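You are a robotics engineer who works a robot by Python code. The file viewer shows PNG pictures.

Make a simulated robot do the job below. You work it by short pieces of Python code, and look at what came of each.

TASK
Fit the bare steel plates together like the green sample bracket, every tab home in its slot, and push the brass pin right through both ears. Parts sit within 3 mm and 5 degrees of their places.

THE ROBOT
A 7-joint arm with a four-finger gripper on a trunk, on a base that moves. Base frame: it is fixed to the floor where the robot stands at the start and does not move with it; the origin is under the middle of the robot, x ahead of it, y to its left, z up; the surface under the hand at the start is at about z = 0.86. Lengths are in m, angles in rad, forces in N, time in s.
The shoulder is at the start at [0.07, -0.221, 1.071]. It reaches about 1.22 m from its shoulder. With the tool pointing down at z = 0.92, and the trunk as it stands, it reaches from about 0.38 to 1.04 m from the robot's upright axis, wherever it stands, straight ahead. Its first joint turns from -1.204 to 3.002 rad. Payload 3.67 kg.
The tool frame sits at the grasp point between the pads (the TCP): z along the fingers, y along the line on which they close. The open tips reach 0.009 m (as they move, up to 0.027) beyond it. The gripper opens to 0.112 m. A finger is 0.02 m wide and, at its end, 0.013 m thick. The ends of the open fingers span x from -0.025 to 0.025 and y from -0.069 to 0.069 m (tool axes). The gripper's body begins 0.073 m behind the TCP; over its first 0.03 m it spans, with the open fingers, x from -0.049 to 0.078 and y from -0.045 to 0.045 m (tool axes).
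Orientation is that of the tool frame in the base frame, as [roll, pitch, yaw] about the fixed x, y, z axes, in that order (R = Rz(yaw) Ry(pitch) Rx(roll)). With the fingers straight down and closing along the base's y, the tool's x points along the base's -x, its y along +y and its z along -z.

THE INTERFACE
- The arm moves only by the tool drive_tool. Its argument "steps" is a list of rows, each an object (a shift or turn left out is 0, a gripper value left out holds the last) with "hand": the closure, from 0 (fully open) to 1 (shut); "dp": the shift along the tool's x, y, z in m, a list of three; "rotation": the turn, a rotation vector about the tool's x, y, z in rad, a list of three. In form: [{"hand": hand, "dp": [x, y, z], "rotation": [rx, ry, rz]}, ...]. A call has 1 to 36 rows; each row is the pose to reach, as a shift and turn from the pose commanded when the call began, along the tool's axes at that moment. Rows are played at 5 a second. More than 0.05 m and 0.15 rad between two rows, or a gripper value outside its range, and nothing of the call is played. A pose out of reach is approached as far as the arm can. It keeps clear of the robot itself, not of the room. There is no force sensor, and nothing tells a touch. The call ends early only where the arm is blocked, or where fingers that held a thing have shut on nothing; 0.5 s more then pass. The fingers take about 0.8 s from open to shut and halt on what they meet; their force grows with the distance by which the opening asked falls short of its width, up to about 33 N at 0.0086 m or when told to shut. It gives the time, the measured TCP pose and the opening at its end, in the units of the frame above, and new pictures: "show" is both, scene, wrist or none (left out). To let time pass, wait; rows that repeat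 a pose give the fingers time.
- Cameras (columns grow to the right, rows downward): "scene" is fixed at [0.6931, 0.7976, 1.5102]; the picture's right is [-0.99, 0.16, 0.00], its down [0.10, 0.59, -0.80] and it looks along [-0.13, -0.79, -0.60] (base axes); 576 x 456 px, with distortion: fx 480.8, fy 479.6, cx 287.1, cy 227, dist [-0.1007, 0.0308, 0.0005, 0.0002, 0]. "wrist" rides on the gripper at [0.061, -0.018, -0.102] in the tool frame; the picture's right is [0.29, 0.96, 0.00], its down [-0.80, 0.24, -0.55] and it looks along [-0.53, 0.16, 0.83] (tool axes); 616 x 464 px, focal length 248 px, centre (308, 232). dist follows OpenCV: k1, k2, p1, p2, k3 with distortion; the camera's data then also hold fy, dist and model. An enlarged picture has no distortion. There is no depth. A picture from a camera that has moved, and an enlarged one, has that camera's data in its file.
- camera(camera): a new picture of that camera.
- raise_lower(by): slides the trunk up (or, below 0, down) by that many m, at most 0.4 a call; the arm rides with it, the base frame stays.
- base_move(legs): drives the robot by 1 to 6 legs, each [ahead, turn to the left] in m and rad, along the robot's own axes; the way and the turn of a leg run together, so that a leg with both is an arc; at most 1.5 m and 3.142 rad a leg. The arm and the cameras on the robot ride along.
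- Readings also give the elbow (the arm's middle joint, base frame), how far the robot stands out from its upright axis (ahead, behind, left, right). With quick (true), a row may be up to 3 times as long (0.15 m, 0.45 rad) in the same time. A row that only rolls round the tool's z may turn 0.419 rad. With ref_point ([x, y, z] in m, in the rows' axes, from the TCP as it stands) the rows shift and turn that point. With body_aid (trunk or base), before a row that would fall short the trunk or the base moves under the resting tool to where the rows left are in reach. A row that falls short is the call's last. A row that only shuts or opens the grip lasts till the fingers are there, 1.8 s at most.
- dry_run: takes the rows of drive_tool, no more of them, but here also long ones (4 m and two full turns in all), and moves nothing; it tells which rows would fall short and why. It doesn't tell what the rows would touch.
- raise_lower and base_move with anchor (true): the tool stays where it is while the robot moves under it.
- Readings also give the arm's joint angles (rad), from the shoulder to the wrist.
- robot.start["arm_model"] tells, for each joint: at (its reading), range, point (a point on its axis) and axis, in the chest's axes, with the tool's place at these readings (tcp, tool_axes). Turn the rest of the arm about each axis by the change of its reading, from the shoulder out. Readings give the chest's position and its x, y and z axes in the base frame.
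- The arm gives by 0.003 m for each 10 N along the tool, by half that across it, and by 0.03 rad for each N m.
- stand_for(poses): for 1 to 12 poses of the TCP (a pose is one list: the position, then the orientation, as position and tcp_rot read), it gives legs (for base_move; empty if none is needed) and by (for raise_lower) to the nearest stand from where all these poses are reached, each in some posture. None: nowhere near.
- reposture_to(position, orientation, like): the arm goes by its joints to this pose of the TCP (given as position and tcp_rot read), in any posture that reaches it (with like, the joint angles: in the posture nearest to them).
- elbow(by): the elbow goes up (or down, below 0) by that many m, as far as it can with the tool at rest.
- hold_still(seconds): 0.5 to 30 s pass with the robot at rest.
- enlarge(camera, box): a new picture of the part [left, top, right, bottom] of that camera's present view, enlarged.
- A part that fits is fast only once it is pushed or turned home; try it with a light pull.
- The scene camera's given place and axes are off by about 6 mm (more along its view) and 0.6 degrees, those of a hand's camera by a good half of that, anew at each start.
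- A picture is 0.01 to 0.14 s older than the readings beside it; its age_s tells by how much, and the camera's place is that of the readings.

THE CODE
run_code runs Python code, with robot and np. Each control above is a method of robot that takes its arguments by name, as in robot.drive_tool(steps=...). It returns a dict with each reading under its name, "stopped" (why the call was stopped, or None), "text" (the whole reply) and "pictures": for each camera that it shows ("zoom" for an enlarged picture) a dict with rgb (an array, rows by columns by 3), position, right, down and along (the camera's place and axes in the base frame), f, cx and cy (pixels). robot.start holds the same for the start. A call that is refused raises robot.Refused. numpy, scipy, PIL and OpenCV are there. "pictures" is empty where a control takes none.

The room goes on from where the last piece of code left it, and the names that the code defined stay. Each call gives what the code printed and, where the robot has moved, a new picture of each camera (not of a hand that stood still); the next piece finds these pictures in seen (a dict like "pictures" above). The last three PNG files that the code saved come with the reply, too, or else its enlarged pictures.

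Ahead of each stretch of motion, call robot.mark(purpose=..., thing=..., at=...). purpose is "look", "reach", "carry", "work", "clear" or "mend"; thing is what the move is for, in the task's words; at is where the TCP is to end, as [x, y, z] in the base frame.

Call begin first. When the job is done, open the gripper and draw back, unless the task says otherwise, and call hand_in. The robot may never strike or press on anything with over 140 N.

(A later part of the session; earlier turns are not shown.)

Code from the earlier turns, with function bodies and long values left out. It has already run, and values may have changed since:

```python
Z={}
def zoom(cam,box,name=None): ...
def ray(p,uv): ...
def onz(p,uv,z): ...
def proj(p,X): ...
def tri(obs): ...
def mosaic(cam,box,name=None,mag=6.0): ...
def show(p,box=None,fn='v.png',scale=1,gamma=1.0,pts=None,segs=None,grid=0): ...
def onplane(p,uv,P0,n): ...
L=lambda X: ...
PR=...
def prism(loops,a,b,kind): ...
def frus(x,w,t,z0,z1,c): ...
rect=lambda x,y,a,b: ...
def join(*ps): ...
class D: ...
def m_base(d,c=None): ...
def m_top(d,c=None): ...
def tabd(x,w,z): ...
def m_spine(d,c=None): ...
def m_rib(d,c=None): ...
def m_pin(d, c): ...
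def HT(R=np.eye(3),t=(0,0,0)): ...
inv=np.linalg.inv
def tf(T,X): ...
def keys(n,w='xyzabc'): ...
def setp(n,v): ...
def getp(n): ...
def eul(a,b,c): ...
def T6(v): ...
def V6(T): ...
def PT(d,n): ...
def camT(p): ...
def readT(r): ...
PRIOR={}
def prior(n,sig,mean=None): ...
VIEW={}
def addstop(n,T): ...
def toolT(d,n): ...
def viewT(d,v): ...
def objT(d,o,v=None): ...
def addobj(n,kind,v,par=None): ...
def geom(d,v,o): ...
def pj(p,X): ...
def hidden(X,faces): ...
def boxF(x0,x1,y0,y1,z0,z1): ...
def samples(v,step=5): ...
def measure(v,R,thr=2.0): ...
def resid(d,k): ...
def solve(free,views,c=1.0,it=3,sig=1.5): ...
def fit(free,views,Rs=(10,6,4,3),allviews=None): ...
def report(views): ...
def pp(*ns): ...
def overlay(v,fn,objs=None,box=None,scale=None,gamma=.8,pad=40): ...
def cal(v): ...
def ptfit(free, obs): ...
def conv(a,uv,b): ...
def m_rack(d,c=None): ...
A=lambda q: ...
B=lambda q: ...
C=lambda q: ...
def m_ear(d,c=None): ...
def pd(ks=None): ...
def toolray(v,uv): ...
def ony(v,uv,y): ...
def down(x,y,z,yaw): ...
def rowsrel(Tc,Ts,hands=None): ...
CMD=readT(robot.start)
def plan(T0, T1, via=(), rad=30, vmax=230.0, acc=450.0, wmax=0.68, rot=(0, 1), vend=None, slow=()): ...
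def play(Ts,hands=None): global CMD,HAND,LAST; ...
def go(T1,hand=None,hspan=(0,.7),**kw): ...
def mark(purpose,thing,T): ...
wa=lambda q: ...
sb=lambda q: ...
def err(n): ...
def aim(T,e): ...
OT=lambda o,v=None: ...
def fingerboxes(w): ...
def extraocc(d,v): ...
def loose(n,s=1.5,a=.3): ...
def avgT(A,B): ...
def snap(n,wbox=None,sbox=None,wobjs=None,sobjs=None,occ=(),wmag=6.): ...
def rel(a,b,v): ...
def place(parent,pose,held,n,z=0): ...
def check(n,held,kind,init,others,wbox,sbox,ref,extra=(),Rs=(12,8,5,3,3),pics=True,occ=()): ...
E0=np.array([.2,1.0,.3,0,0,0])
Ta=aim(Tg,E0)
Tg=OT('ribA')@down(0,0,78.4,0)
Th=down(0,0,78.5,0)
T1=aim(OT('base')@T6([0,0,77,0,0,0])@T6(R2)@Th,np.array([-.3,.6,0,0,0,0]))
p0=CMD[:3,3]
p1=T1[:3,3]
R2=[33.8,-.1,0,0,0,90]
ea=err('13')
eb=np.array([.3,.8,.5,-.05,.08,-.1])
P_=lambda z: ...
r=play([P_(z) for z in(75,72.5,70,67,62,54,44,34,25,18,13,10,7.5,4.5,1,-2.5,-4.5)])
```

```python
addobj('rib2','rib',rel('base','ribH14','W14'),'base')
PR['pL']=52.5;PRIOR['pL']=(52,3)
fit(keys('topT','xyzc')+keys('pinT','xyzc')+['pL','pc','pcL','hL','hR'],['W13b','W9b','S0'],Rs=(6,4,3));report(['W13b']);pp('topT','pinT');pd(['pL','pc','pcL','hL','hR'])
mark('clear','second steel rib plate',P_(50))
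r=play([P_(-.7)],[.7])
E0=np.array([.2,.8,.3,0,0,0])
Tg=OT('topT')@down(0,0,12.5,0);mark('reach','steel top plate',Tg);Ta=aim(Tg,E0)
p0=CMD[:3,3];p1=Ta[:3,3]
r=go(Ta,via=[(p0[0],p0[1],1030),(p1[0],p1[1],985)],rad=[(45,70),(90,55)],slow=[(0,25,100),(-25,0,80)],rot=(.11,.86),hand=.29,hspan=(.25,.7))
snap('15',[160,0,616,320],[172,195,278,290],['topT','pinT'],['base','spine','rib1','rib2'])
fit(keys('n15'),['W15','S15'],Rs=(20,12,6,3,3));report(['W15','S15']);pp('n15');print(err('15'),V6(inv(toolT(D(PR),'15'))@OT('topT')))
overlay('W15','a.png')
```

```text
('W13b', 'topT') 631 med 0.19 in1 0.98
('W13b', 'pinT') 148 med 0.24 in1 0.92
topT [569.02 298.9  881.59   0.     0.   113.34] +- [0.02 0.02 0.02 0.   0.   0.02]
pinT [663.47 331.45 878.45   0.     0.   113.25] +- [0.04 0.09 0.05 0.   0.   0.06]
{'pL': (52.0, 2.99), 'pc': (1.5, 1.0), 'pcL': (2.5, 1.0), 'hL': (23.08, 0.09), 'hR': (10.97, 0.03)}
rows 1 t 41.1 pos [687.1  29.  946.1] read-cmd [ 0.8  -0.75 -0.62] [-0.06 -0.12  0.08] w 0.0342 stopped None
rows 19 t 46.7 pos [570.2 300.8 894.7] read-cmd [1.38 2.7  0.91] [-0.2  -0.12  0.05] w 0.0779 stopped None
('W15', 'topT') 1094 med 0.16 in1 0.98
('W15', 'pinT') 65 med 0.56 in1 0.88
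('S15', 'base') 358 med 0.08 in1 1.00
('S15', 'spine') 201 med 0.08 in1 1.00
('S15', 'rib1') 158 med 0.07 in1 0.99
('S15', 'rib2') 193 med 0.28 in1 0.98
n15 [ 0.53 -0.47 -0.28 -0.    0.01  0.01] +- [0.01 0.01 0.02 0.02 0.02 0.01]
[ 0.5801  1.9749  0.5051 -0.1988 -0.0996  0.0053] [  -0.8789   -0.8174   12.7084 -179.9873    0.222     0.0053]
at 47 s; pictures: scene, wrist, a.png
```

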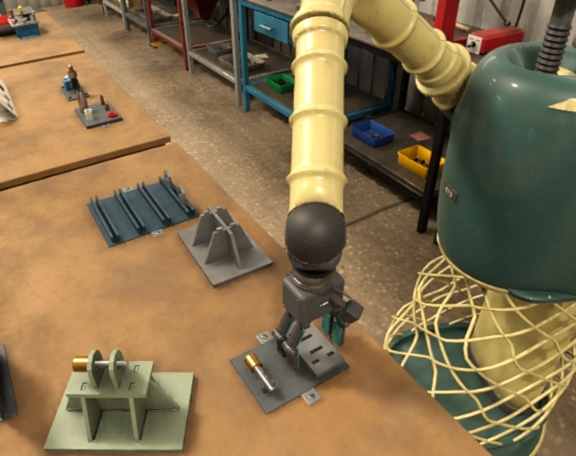

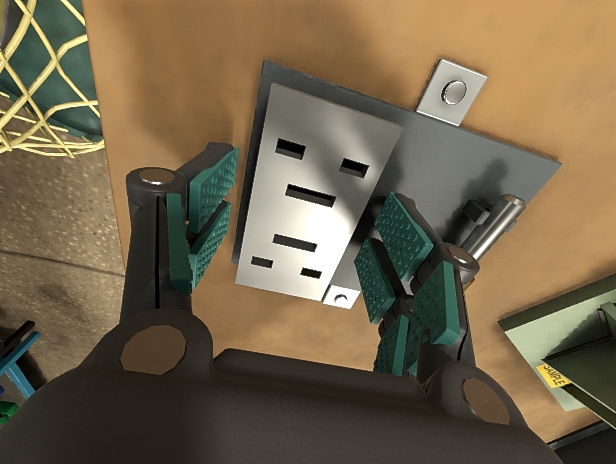

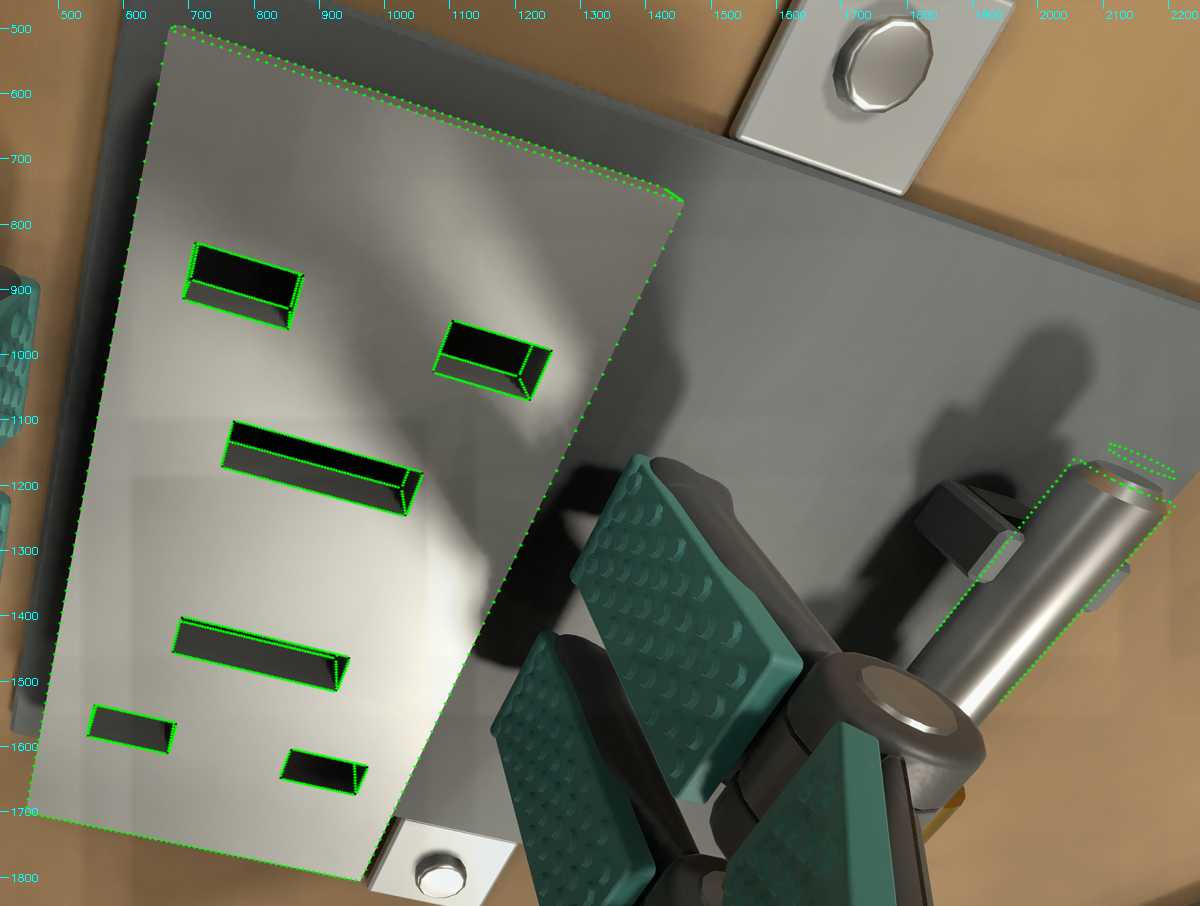

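```python
Th=down(0,0,12.5,0);Tg=OT('topT')@Th;mark('reach','steel top plate',Tg)
r=play([aim(Tg,'15')],[.65]);assert 0.05<r['gripper_width']<0.06
TP=[-.15,-.05,78,0,0,0]
mark('carry','steel top plate',OT('base')@T6(TP)@Th)
T1=aim(OT('base')@T6([0,0,12,0,0,0])@T6(TP)@Th,np.array([.4,.5,0.2,0,0,0]))
p0=CMD[:3,3];p1=T1[:3,3]
r=go(T1,via=[(p0[0],p0[1],990),(p1[0],p1[1],1012)],rad=[(70,80),(60,33)],slow=[(0,15,80)],rot=(.2,.8))
h=check('16','topH','top',V6(inv(Th)),['base','spine','rib1','rib2'],[200,10,450,320],[172,180,278,290],'base',extra=keys('rib2')+keys('rib1'),Rs=(24,14,8,4,3));pp('rib1','rib2')
```

```text
rows 1 t 47.5 pos [569.3 297.6 894.9] read-cmd [0.86 0.67 1.32] [-0.4  -0.22 -0.06] w 0.0555 stopped None
rows 13 t 50.6 pos [701.6  -0.9 972.1] read-cmd [1.89 0.19 0.37] [ 0.07  0.13 -0.1 ] w 0.0555 stopped None
('W16', 'topH16') 1015 med 0.21 in1 0.97
('W16', 'base') 138 med 0.12 in1 0.99
('W16', 'spine') 183 med 0.09 in1 0.98
('W16', 'rib2') 225 med 0.08 in1 1.00
('S16', 'topH16') 207 med 0.09 in1 1.00
('S16', 'base') 343 med 0.12 in1 1.00
('S16', 'spine') 119 med 0.07 in1 1.00
('S16', 'rib1') 64 med 0.02 in1 1.00
('S16', 'rib2') 122 med 0.10 in1 0.99
n16 [-0.08 -0.23  0.3   0.    0.03  0.07] +- [0.04 0.03 0.05 0.02 0.03 0.02]
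topH16 [  -0.25   -0.06   12.49 -180.02    0.22    0.01] +- [0.01 0.01 0.02 0.05 0.02 0.02]
err [ 1.55  0.8  -0.43  0.11  0.18 -0.12] rel [-0.5  -1.15 89.37  0.11 -0.39 -0.12]
rib1 [-34.11  -0.12   0.19  -0.35   0.34  90.57] +- [6.44 2.38 5.4  5.03 3.38 3.12]
rib2 [33.9  -0.33  0.01 -0.01  0.01 90.24] +- [0.06 0.05 0.13 0.04 0.05 0.05]
at 51 s; pictures: scene, wrist, a.png, b.png
```

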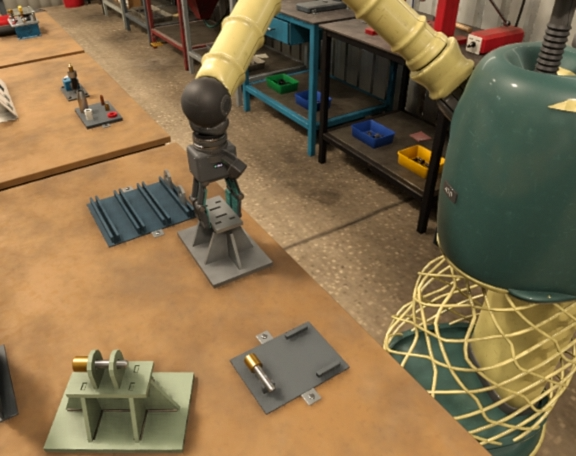

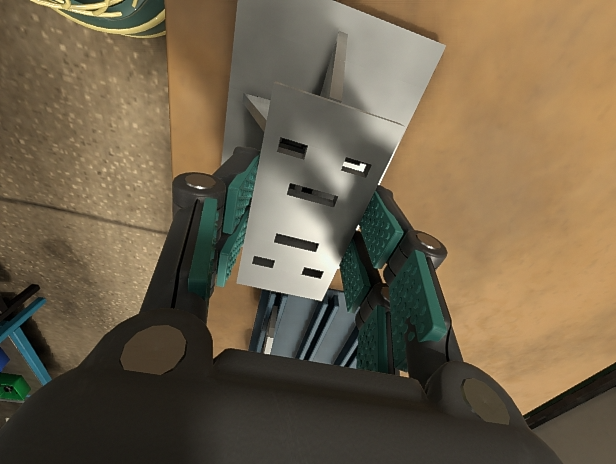

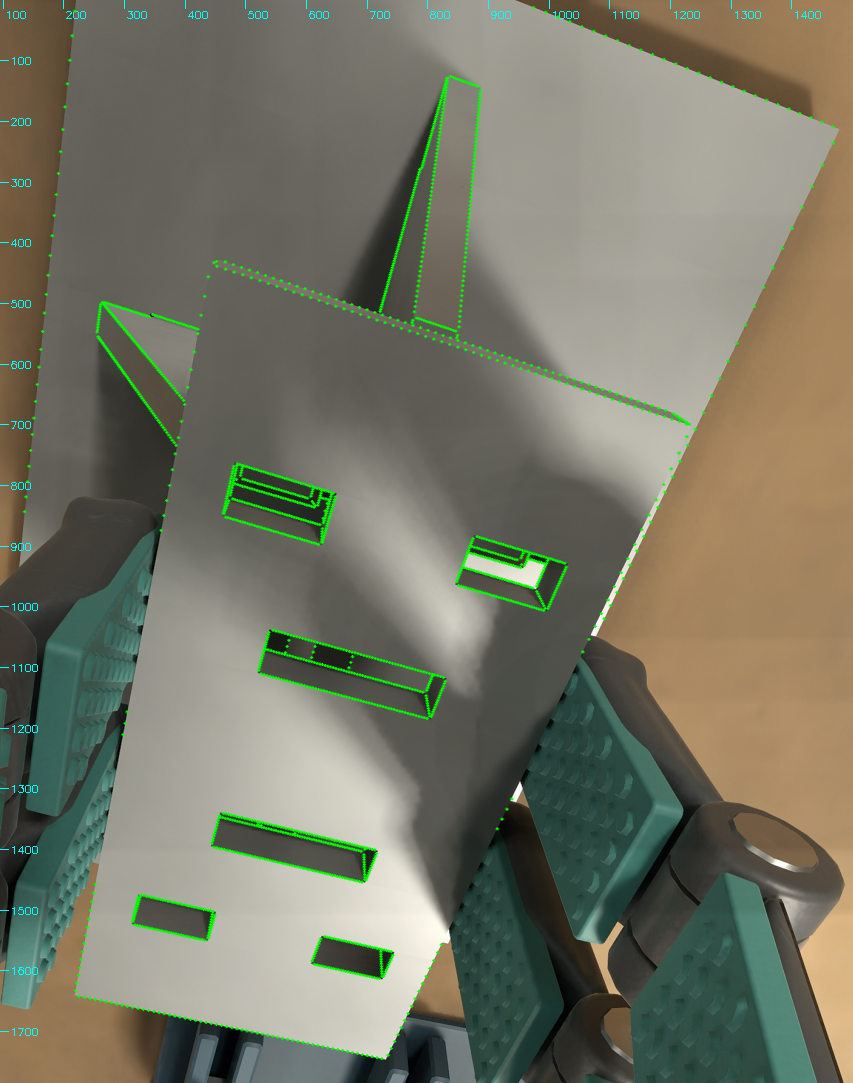

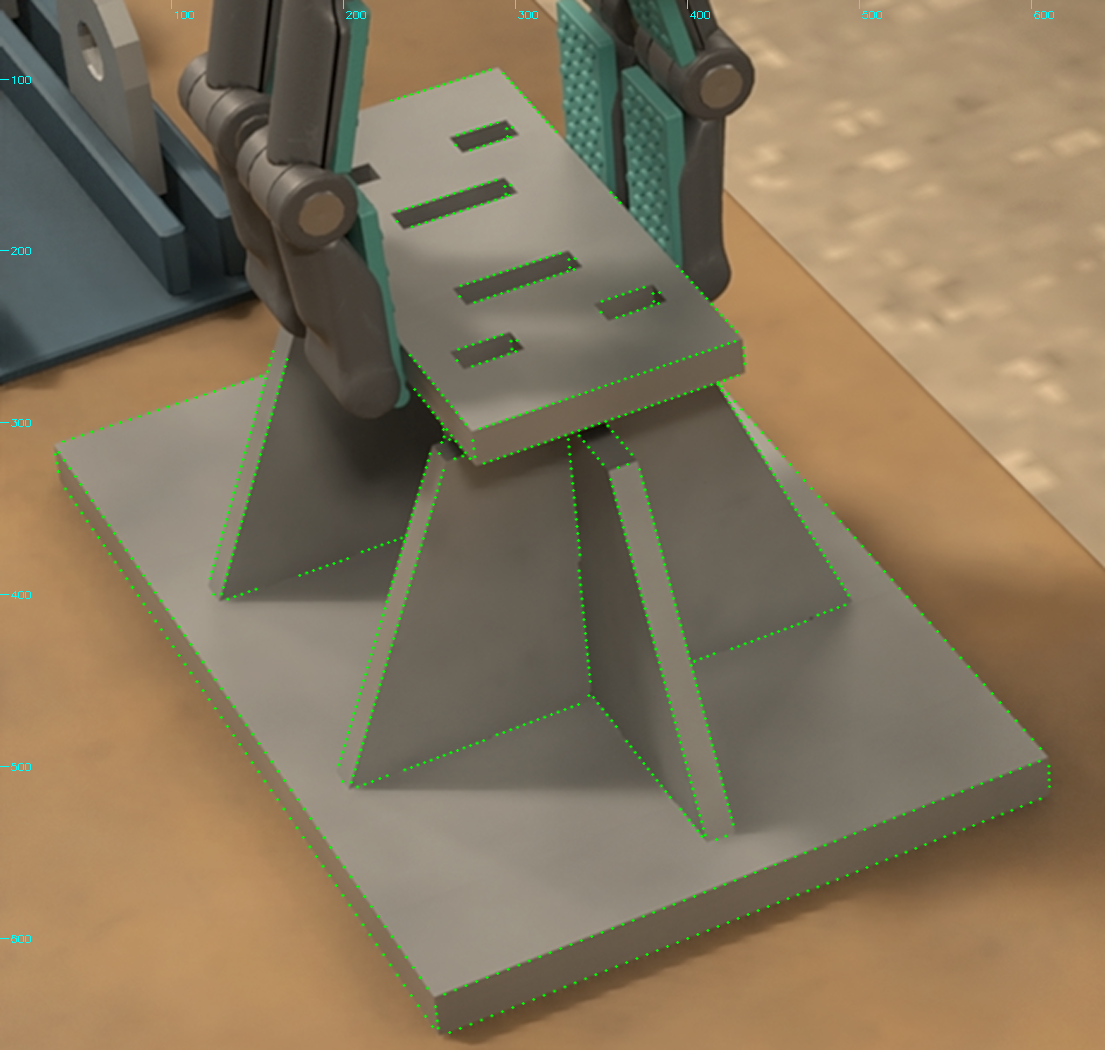

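```python
setp('rib1',[-34.18,.1,-.03,0,0,89.97])
TP=[-.14,-.11,78,0,0,-.2];EM=np.array([.5,.8,.2,0,.05,0]);e=.75*err('16')+.25*EM
P_=lambda z:place('base',TP,'topH16',e,z)
mark('work','steel top plate',P_(0))
r=play([P_(z) for z in(10,8.5,7,5.5,3.5,1,-2,-4.5)])
h=check('17','topH','top',getp('topH16'),['base','spine','rib1','rib2'],[200,10,465,320],[172,190,278,290],'base',Rs=(20,12,6,3,3))
```

```text
rows 8 t 52.3 pos [699.8  -0.5 959.1] read-cmd [0.98 0.56 3.41] [-0.04  0.12  0.06] w 0.0555 stopped None
('W17', 'topH17') 918 med 0.23 in1 0.97
('W17', 'base') 136 med 0.16 in1 0.99
('W17', 'spine') 170 med 0.96 in1 0.52
('W17', 'rib1') 101 med 0.53 in1 0.74
('W17', 'rib2') 329 med 0.56 in1 0.74
('S17', 'topH17') 202 med 0.25 in1 0.97
('S17', 'base') 333 med 0.15 in1 1.00
('S17', 'spine') 105 med 0.05 in1 1.00
('S17', 'rib1') 67 med 0.06 in1 0.99
('S17', 'rib2') 135 med 0.47 in1 0.94
n17 [ 0.24 -0.13 -0.03  0.15  0.01  0.01] +- [0.02 0.02 0.03 0.02 0.01 0.02]
topH17 [  -0.24   -0.07   12.46 -180.03    0.27   -0.  ] +- [0.01 0.01 0.02 0.06 0.02 0.02]
err [ 1.09  0.98  4.27 -0.03  0.25  0.05] rel [ 0.09  0.05 78.08  0.12  0.01 -0.06]
at 52 s; pictures: scene, wrist, a.png, b.png
```

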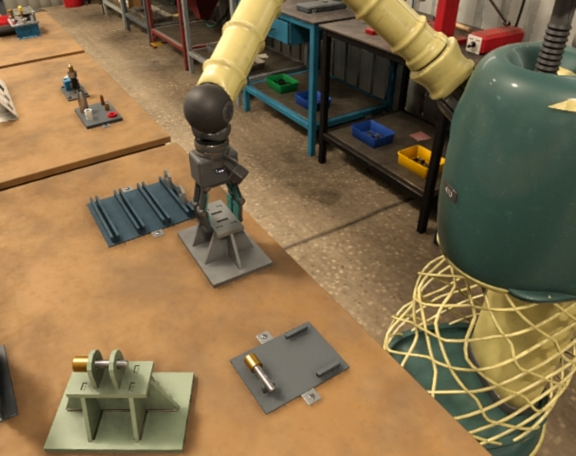

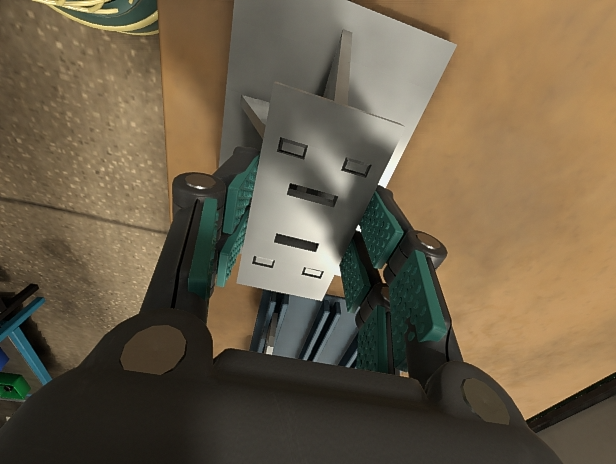

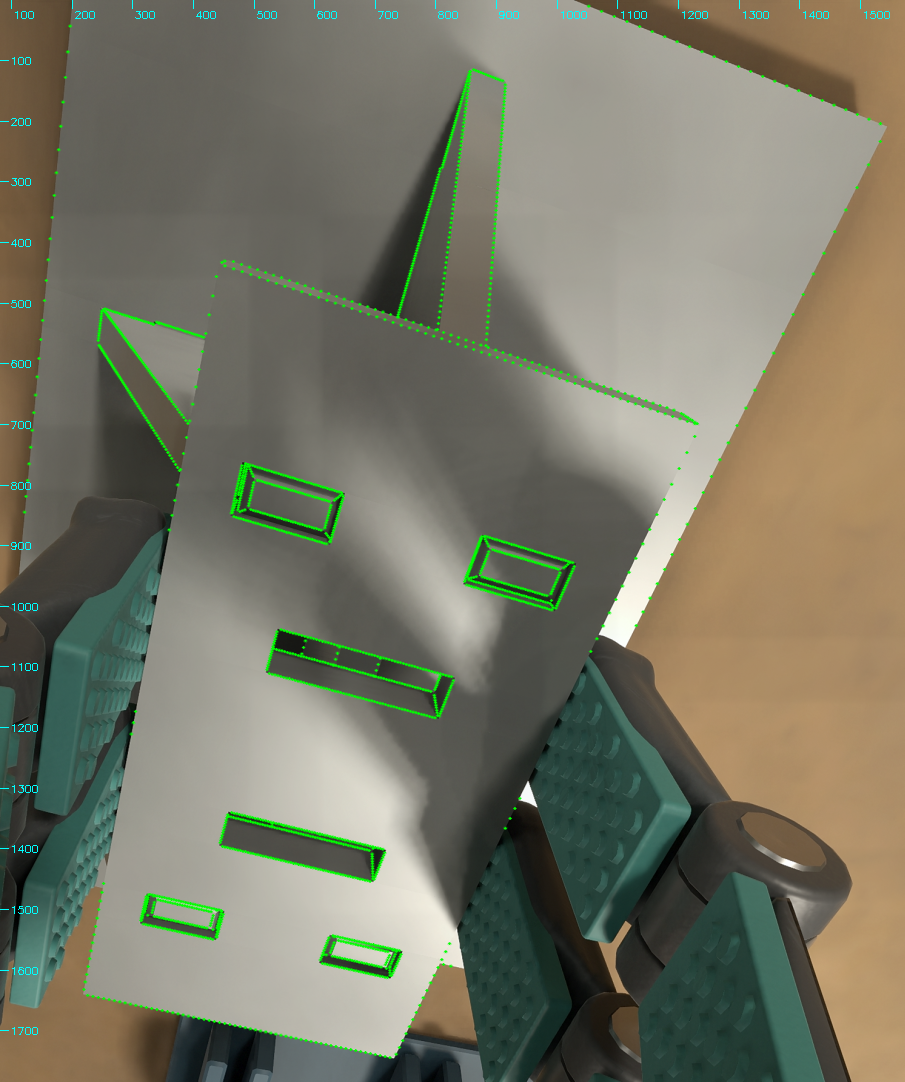

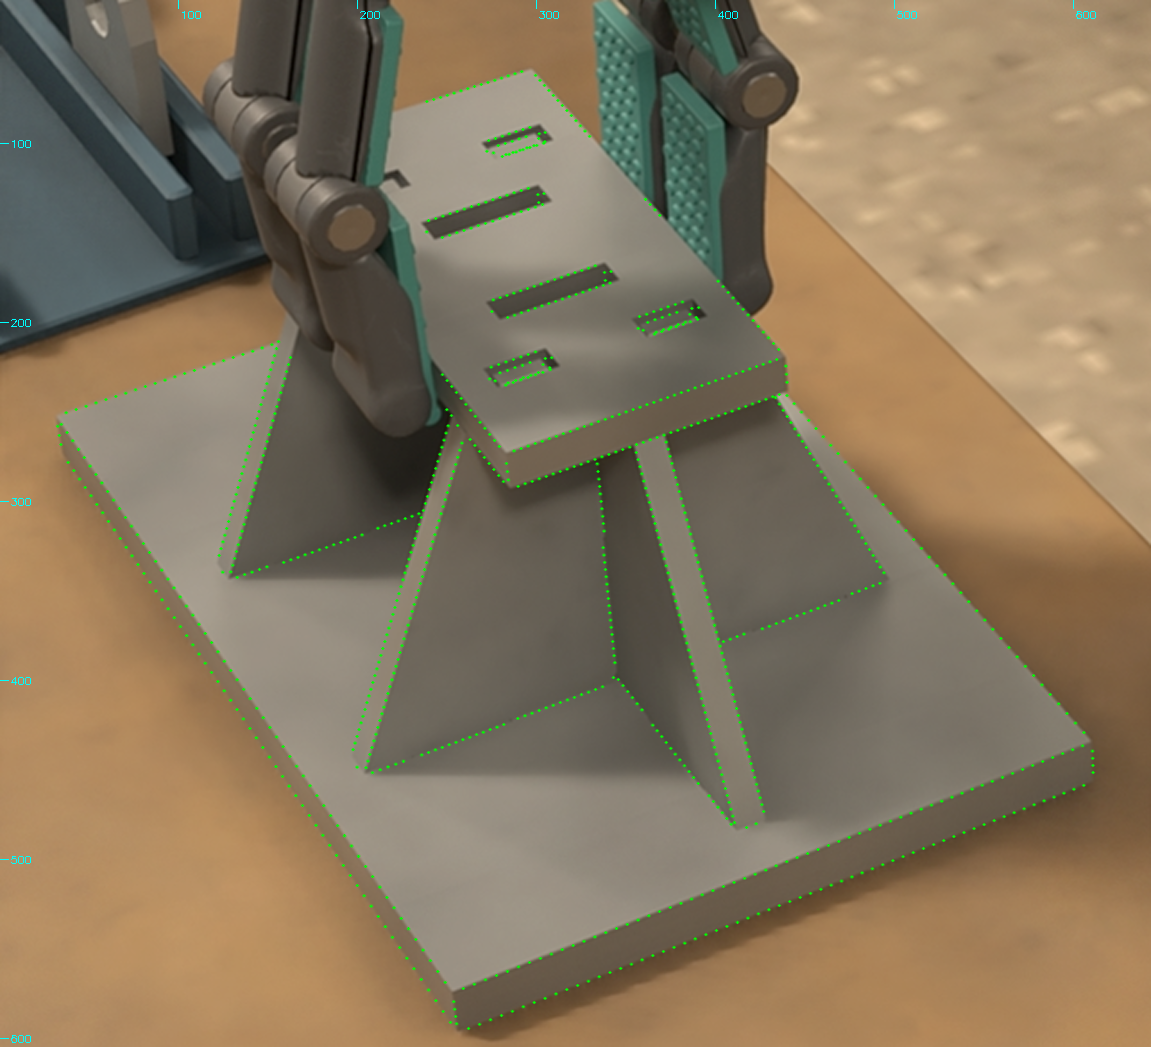

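```python
fit(keys('n17')+keys('topH17')+keys('spine','xyc')+keys('rib1','xyc')+keys('rib2','xyc'),['W17','S17'],Rs=(4,3,3));pp('spine','rib1','rib2')
addobj('top','top',rel('base','topH17','W17'),'base');pp('top')
mark('clear','steel top plate',P_(40))
r=play([P_(-.5)],[.32])
E0=np.array([.2,.6,.3,0,0,0]);Th=down(0,0,50,0)
Tg=OT('earA')@Th;mark('reach','first ear',Tg);Ta=aim(Tg,E0)
p0=CMD[:3,3];p1=Ta[:3,3]
r=go(Ta,via=[(p0[0],p0[1],1015),(p1[0],p1[1],1000)],rad=[(40,60),(70,45)],slow=[(0,15,100),(-30,0,100)],rot=(.2,.8),hand=.72,hspan=(.3,.7))
ASM=['base','spine','rib1','rib2','top']
snap('18',[200,80,400,330],[172,190,278,290],['earA','earB'],ASM,['rack'])
fit(keys('n18')+keys('top','xyc'),['W18','S18'],Rs=(24,12,6,3,3));report(['W18','S18']);pp('n18','top');print(err('18'),V6(inv(toolT(D(PR),'18'))@OT('earA')))
overlay('W18','a.png',scale=.7,box=[0,0,1200,1500])
```

```text
spine [-0.3  -0.08 -0.04  0.01 -0.01  0.05] +- [0.05 0.06 0.04 0.04 0.03 0.04]
rib1 [-34.23   0.08  -0.03   0.     0.    90.08] +- [0.05 0.05 5.4  5.03 3.38 0.08]
rib2 [33.82 -0.04  0.01 -0.01  0.01 90.12] +- [0.04 0.03 0.13 0.04 0.05 0.04]
top [ 0.01  0.31 78.06 -0.01  0.   -0.1 ] +- [0 0 0 0 0 0]
rows 1 t 53.1 pos [699.3  -1.  959.3] read-cmd [ 0.48  0.06 -0.39] [0.06 0.16 0.06] w 0.0757 stopped None
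rows 11 t 55.8 pos [ 785.  -178.9  922. ] read-cmd [ 0.   -0.94  1.46] [0.28 0.07 0.02] w 0.0306 stopped None
('W18', 'earA') 341 med 0.17 in1 1.00
('W18', 'earB') 189 med 0.08 in1 0.98
('S18', 'base') 337 med 0.13 in1 1.00
('S18', 'spine') 105 med 0.07 in1 1.00
('S18', 'rib1') 80 med 0.07 in1 0.97
('S18', 'rib2') 140 med 0.08 in1 0.96
('S18', 'top') 311 med 0.05 in1 0.98
n18 [ 0.02 -0.14 -0.16  0.01 -0.08 -0.05] +- [0.04 0.02 0.07 0.03 0.03 0.01]
top [ 0.03  0.28 78.06 -0.01  0.   -0.13] +- [0.06 0.05 0.   0.   0.   0.08]
[ 0.0129 -0.1248  1.0189  0.17    0.034   0.0473] [   0.4407    0.4276   50.7206 -179.9638   -0.1695    0.0473]
at 56 s; pictures: scene, wrist, a.png
```

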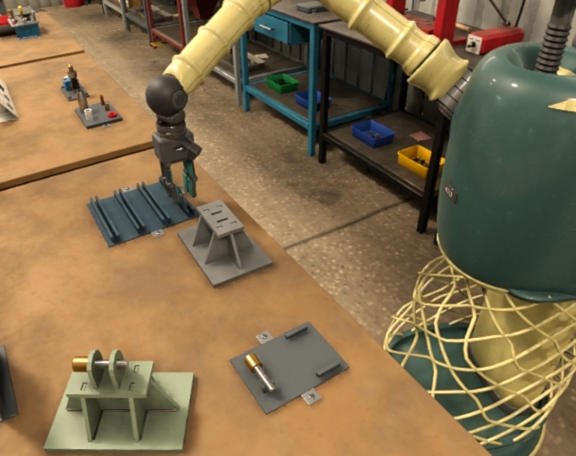

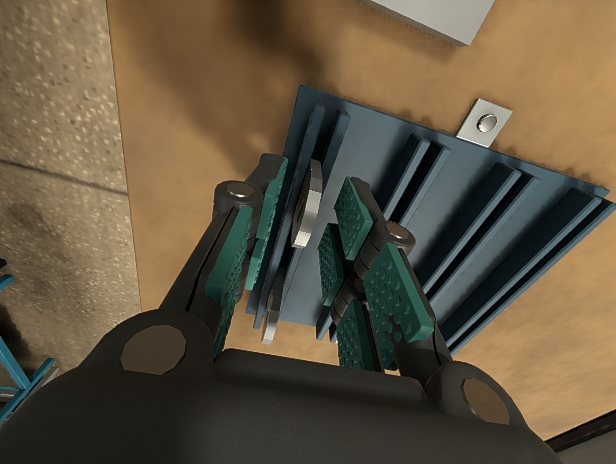

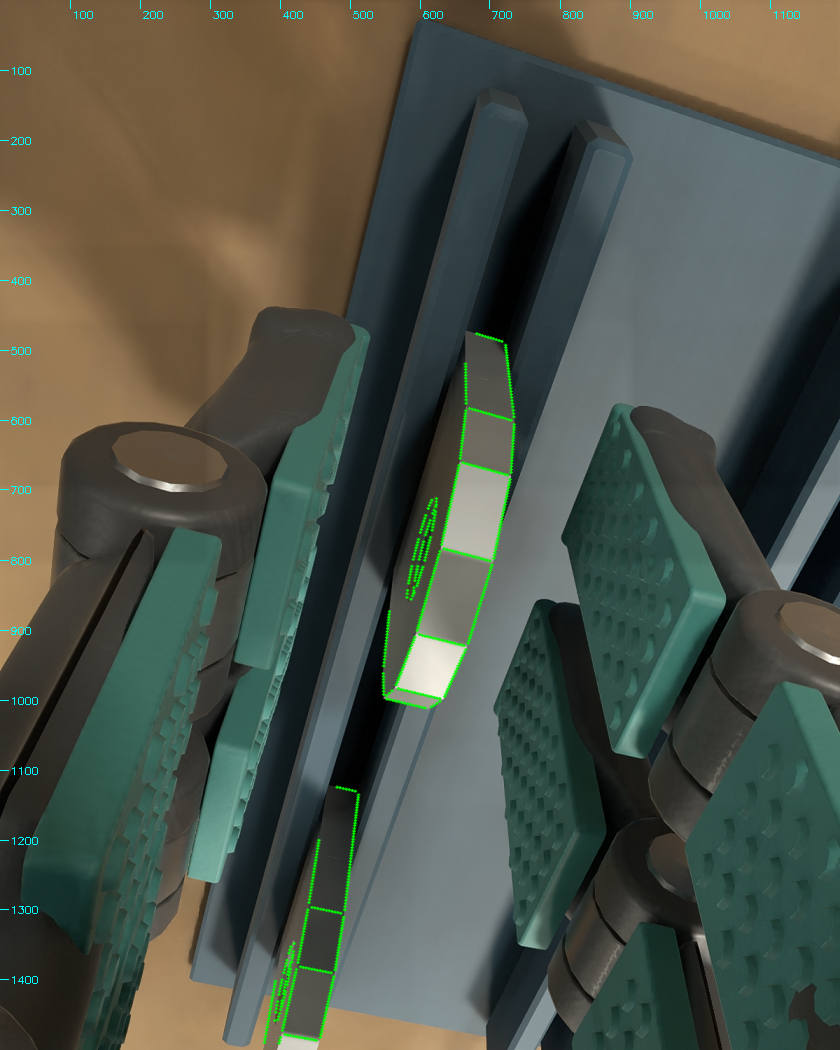

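```python
mark('reach','first ear',Tg)
r=play([CMD],[1.0]);assert 0.003<r['gripper_width']<0.009
E1=[-15,0,0,0,0,90];Th=down(-.4,0,50.7,0)
mark('carry','first ear',OT('top')@T6(E1)@Th)
T1=aim(OT('top')@T6([0,0,12,0,0,0])@T6(E1)@Th,np.array([-.3,.7,0,0,0.05,-.1]))
p0=CMD[:3,3];p1=T1[:3,3]
r=go(T1,via=[(p0[0],p0[1],1035),(p1[0],p1[1],1042)],rad=[(75,60),(55,25)],slow=[(0,22,90)],rot=(.13,.93))
h=check('19','earH','ear',V6(inv(Th)),ASM,[220,20,490,260],[172,165,278,290],'top',extra=['eL'],Rs=(20,12,8,4,3));pd(['eL'])
```

```text
rows 1 t 56.5 pos [ 785.1 -179.4  921.9] read-cmd [ 0.1  -1.44  1.36] [0.28 0.07 0.02] w 0.0062 stopped None
rows 17 t 60.3 pos [ 705.9  -13.8 1010.9] read-cmd [-0.02  1.24  0.71] [ 0.08  0.09 -0.27] w 0.0062 stopped None
('W19', 'earH19') 139 med 0.11 in1 0.96
('W19', 'base') 194 med 0.16 in1 0.90
('W19', 'spine') 114 med 0.15 in1 0.99
('W19', 'rib1') 164 med 0.50 in1 0.99
('W19', 'rib2') 194 med 0.09 in1 0.98
('W19', 'top') 328 med 0.20 in1 1.00
('S19', 'earH19') 50 med 0.25 in1 0.94
('S19', 'base') 335 med 0.16 in1 1.00
('S19', 'spine') 105 med 0.08 in1 1.00
('S19', 'rib1') 84 med 0.05 in1 0.98
('S19', 'rib2') 140 med 0.08 in1 0.99
('S19', 'top') 262 med 0.07 in1 0.97
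n19 [ 1.28 -0.79  0.13 -0.03  0.06  0.03] +- [0.03 0.02 0.03 0.01 0.02 0.01]
earH19 [   0.77   -0.01   50.74 -180.06   -0.23   -0.  ] +- [0.06 0.07 0.16 0.08 0.09 0.13]
err [-0.35 -0.14  0.39  0.01  0.23 -0.26] rel [-15.7    0.87  12.35  -0.13   0.06  89.84]
{'eL': (9.2, 0.23)}
at 60 s; pictures: scene, wrist, a.png, b.png
```

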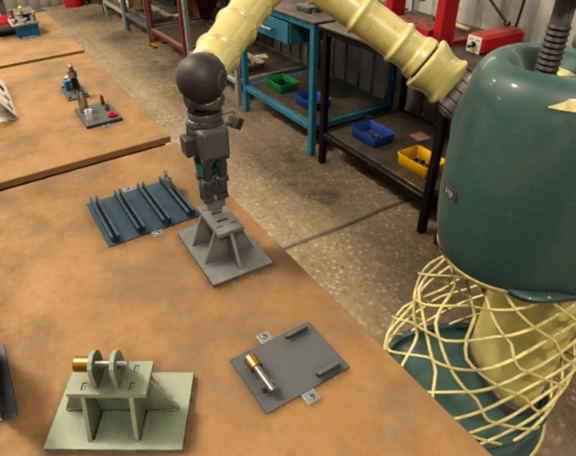

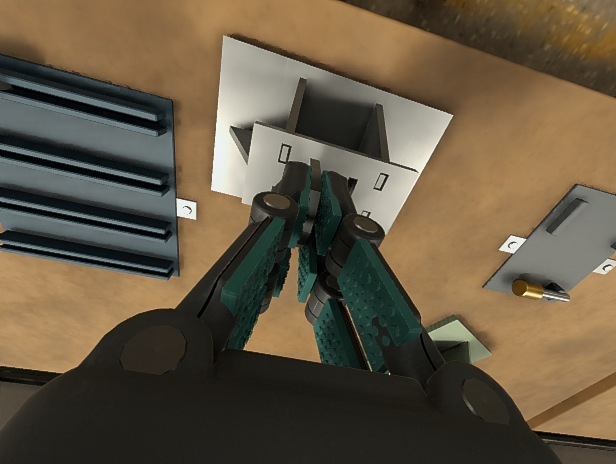

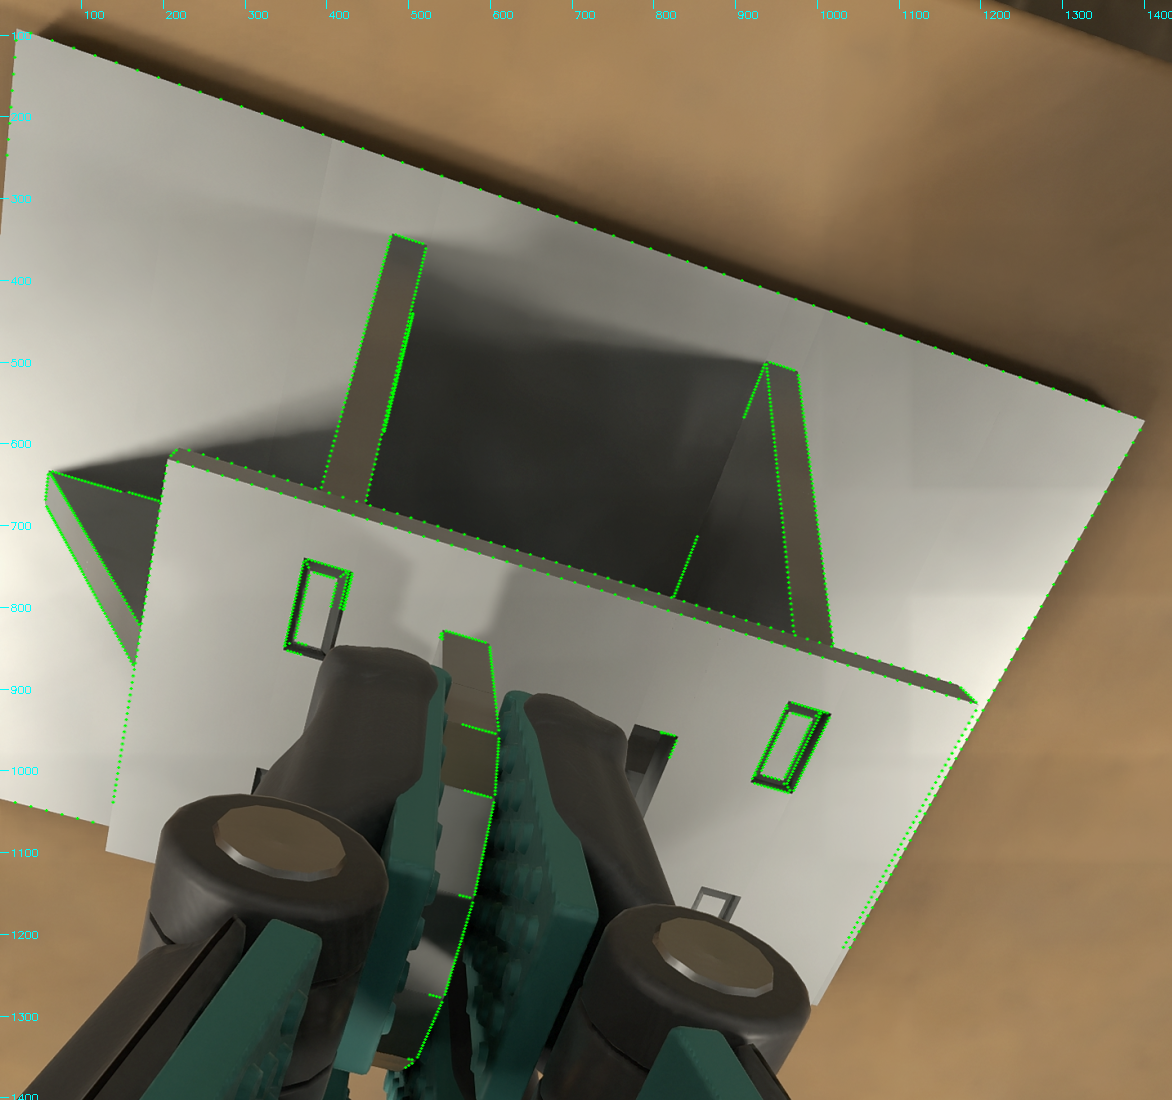

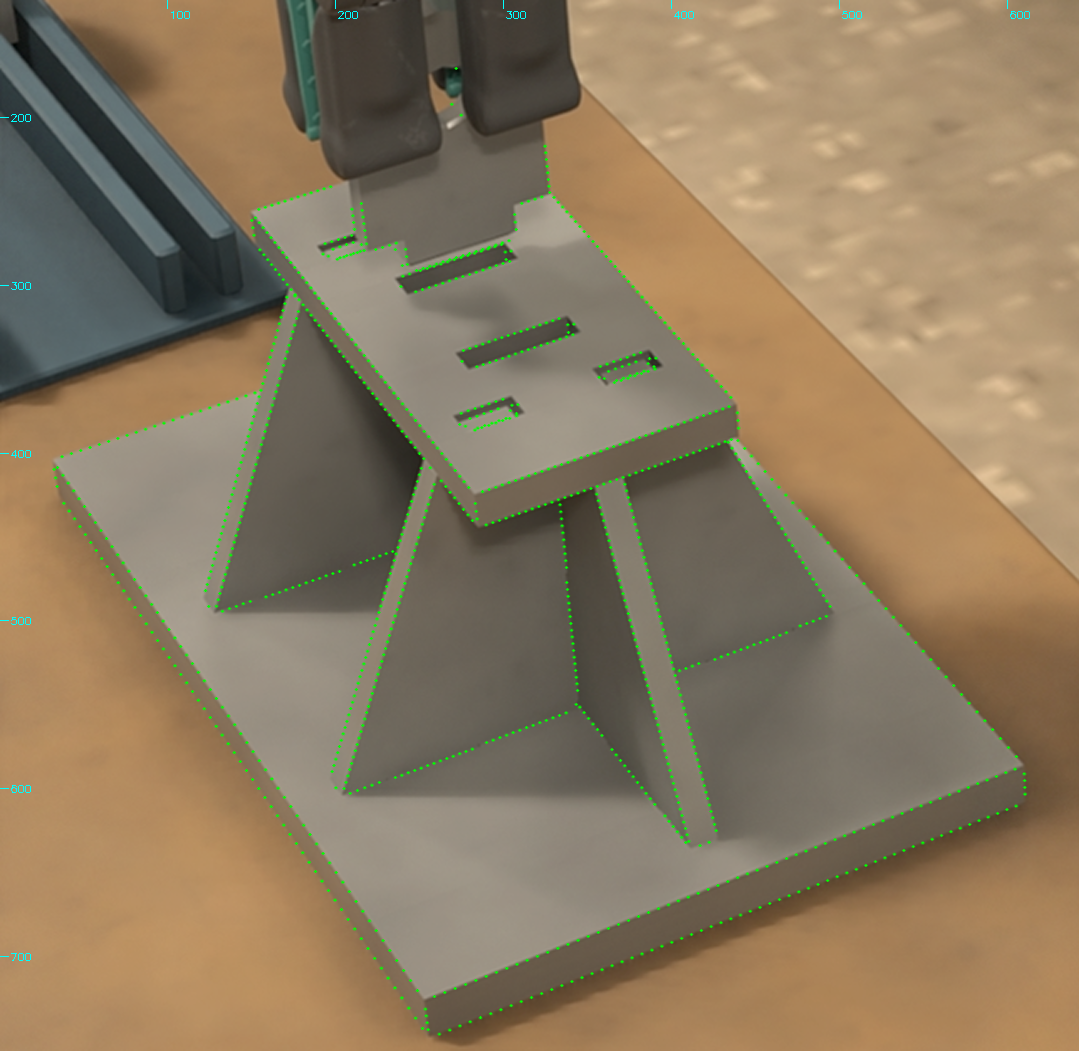

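```python
PR['eL']=7.45
EM=np.array([.4,.6,.3,0,.05,-.05]);e=.75*err('19')+.25*EM
P_=lambda z:place('top',E1,'earH19',e,z)
mark('work','first ear',P_(0))
r=play([P_(z) for z in(10.5,9,7.5,6,3.5,1,-2,-4)])
h=check('20','earH','ear',getp('earH19'),ASM,[205,20,480,260],[172,175,278,290],'top',Rs=(20,12,8,4,3),pics=False);show(Z['S20'],None,'a.png',1.5,gamma=.8)
```

```text
rows 8 t 62.1 pos [705.6 -12.5 998.7] read-cmd [-0.69  1.62  4.85] [0.16 0.2  0.02] w 0.0062 stopped None
('W20', 'earH20') 125 med 0.11 in1 0.97
('W20', 'base') 219 med 0.12 in1 0.98
('W20', 'spine') 119 med 0.07 in1 1.00
('W20', 'rib1') 164 med 0.71 in1 0.94
('W20', 'rib2') 197 med 0.25 in1 0.94
('W20', 'top') 323 med 0.82 in1 0.57
('S20', 'earH20') 16 med 0.18 in1 0.94
('S20', 'base') 338 med 0.11 in1 1.00
('S20', 'spine') 105 med 0.17 in1 1.00
('S20', 'rib1') 87 med 0.39 in1 0.99
('S20', 'rib2') 134 med 0.07 in1 0.98
('S20', 'top') 243 med 0.24 in1 0.87
n20 [-0.11 -0.77  0.01 -0.   -0.08 -0.1 ] +- [0.03 0.02 0.03 0.01 0.02 0.01]
earH20 [   0.7    -0.01   50.7  -180.06   -0.33    0.03] +- [0.16 0.1  0.21 0.12 0.22 0.13]
err [0.16 0.35 4.25 0.18 0.13 0.1 ] rel [-14.72  -0.59  -0.08  -0.14   0.23  90.28]
at 62 s; pictures: scene, wrist, a.png
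```

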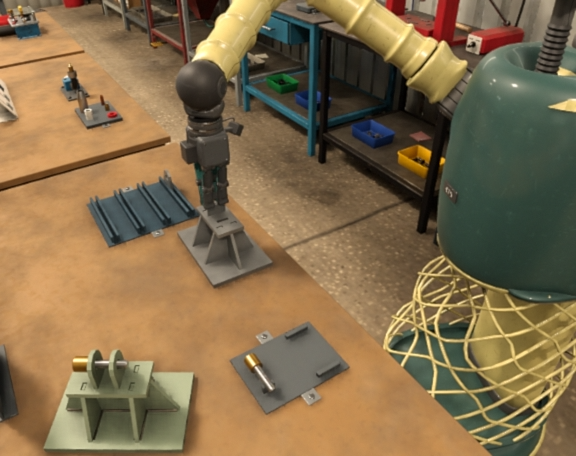

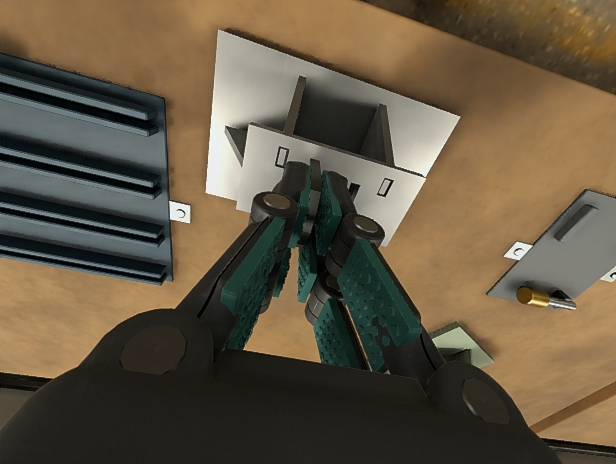

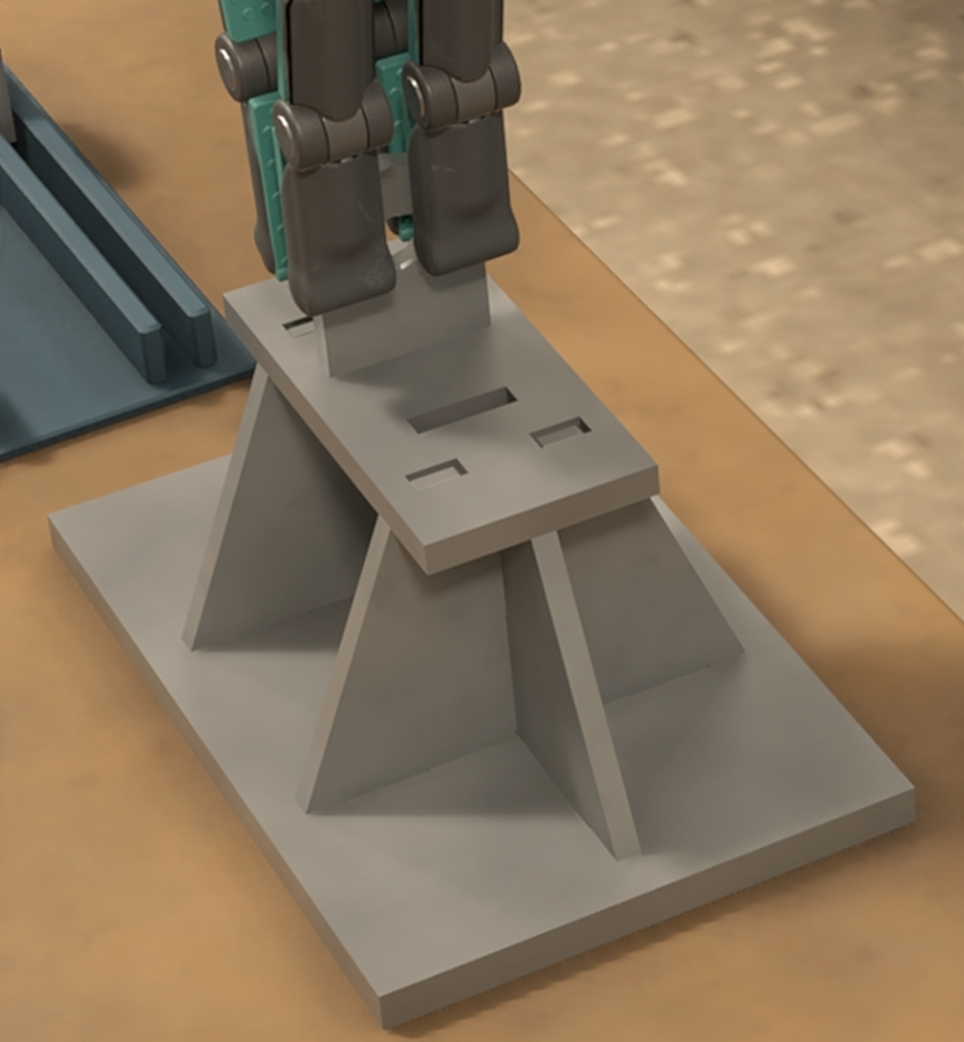

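```python
FA=keys('top','xyc')+keys('spine','xyc')+keys('rib1','xyc')+keys('rib2','xyc')
fit(keys('n20')+keys('earH20')+FA,['W20','S20'],Rs=(5,3,3));pp('top')
addobj('ear1','ear',rel('top','earH20','W20'),'top');pp('ear1')
mark('clear','first ear',P_(50))
r=play([CMD@T6([0,0,-3.5,0,0,0])],[.72])
E0=np.array([.2,.2,.6,0,0,0]);Th=down(0,0,50.7,0)
Tg=OT('earB')@Th;mark('reach','second ear',Tg);Ta=aim(Tg,E0)
p0=CMD[:3,3];p1=Ta[:3,3]
r=go(Ta,via=[(p0[0],p0[1],1072),(p1[0],p1[1],1005)],rad=[(40,60),(80,50)],slow=[(0,25,100),(-30,0,100)],rot=(.11,.9))
snap('21',[250,0,400,260],[172,175,278,290],['earB'],ASM+['ear1'],['rack'])
fit(keys('n21'),['W21','S21'],Rs=(24,12,6,3,3));report(['W21','S21']);pp('n21');print(err('21'),V6(inv(toolT(D(PR),'21'))@OT('earB')))
overlay('S21','a.png',scale=1.4)
```

```text
top [ 0.04  0.01 78.06 -0.01  0.    0.14] +- [0.04 0.03 0.   0.   0.   0.02]
ear1 [-14.72  -0.3   -0.12  -0.1    0.04  90.02] +- [0 0 0 0 0 0]
rows 1 t 62.8 pos [705.7 -12.7 998.5] read-cmd [-0.59  1.41  1.15] [0.16 0.2  0.02] w 0.0308 stopped None
rows 18 t 67.2 pos [ 822.2 -260.2  921.8] read-cmd [1.52 0.02 0.87] [-0.05 -0.03 -0.25] w 0.0308 stopped None
('W21', 'earB') 339 med 0.13 in1 0.99
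('S21', 'base') 336 med 0.12 in1 1.00
('S21', 'spine') 105 med 0.15 in1 1.00
('S21', 'rib1') 83 med 0.06 in1 0.99
('S21', 'rib2') 137 med 0.07 in1 0.98
('S21', 'top') 255 med 0.19 in1 0.97
('S21', 'ear1') 113 med 0.22 in1 0.91
n21 [-0.39 -1.42  0.09 -0.03  0.03 -0.02] +- [0.05 0.02 0.1  0.04 0.05 0.04]
[ 0.8167 -0.292   0.6343  0.0662 -0.1032 -0.2105] [   0.677    -0.4809   50.7335 -179.879    -0.0196   -0.2105]
at 67 s; pictures: scene, wrist, a.png
```

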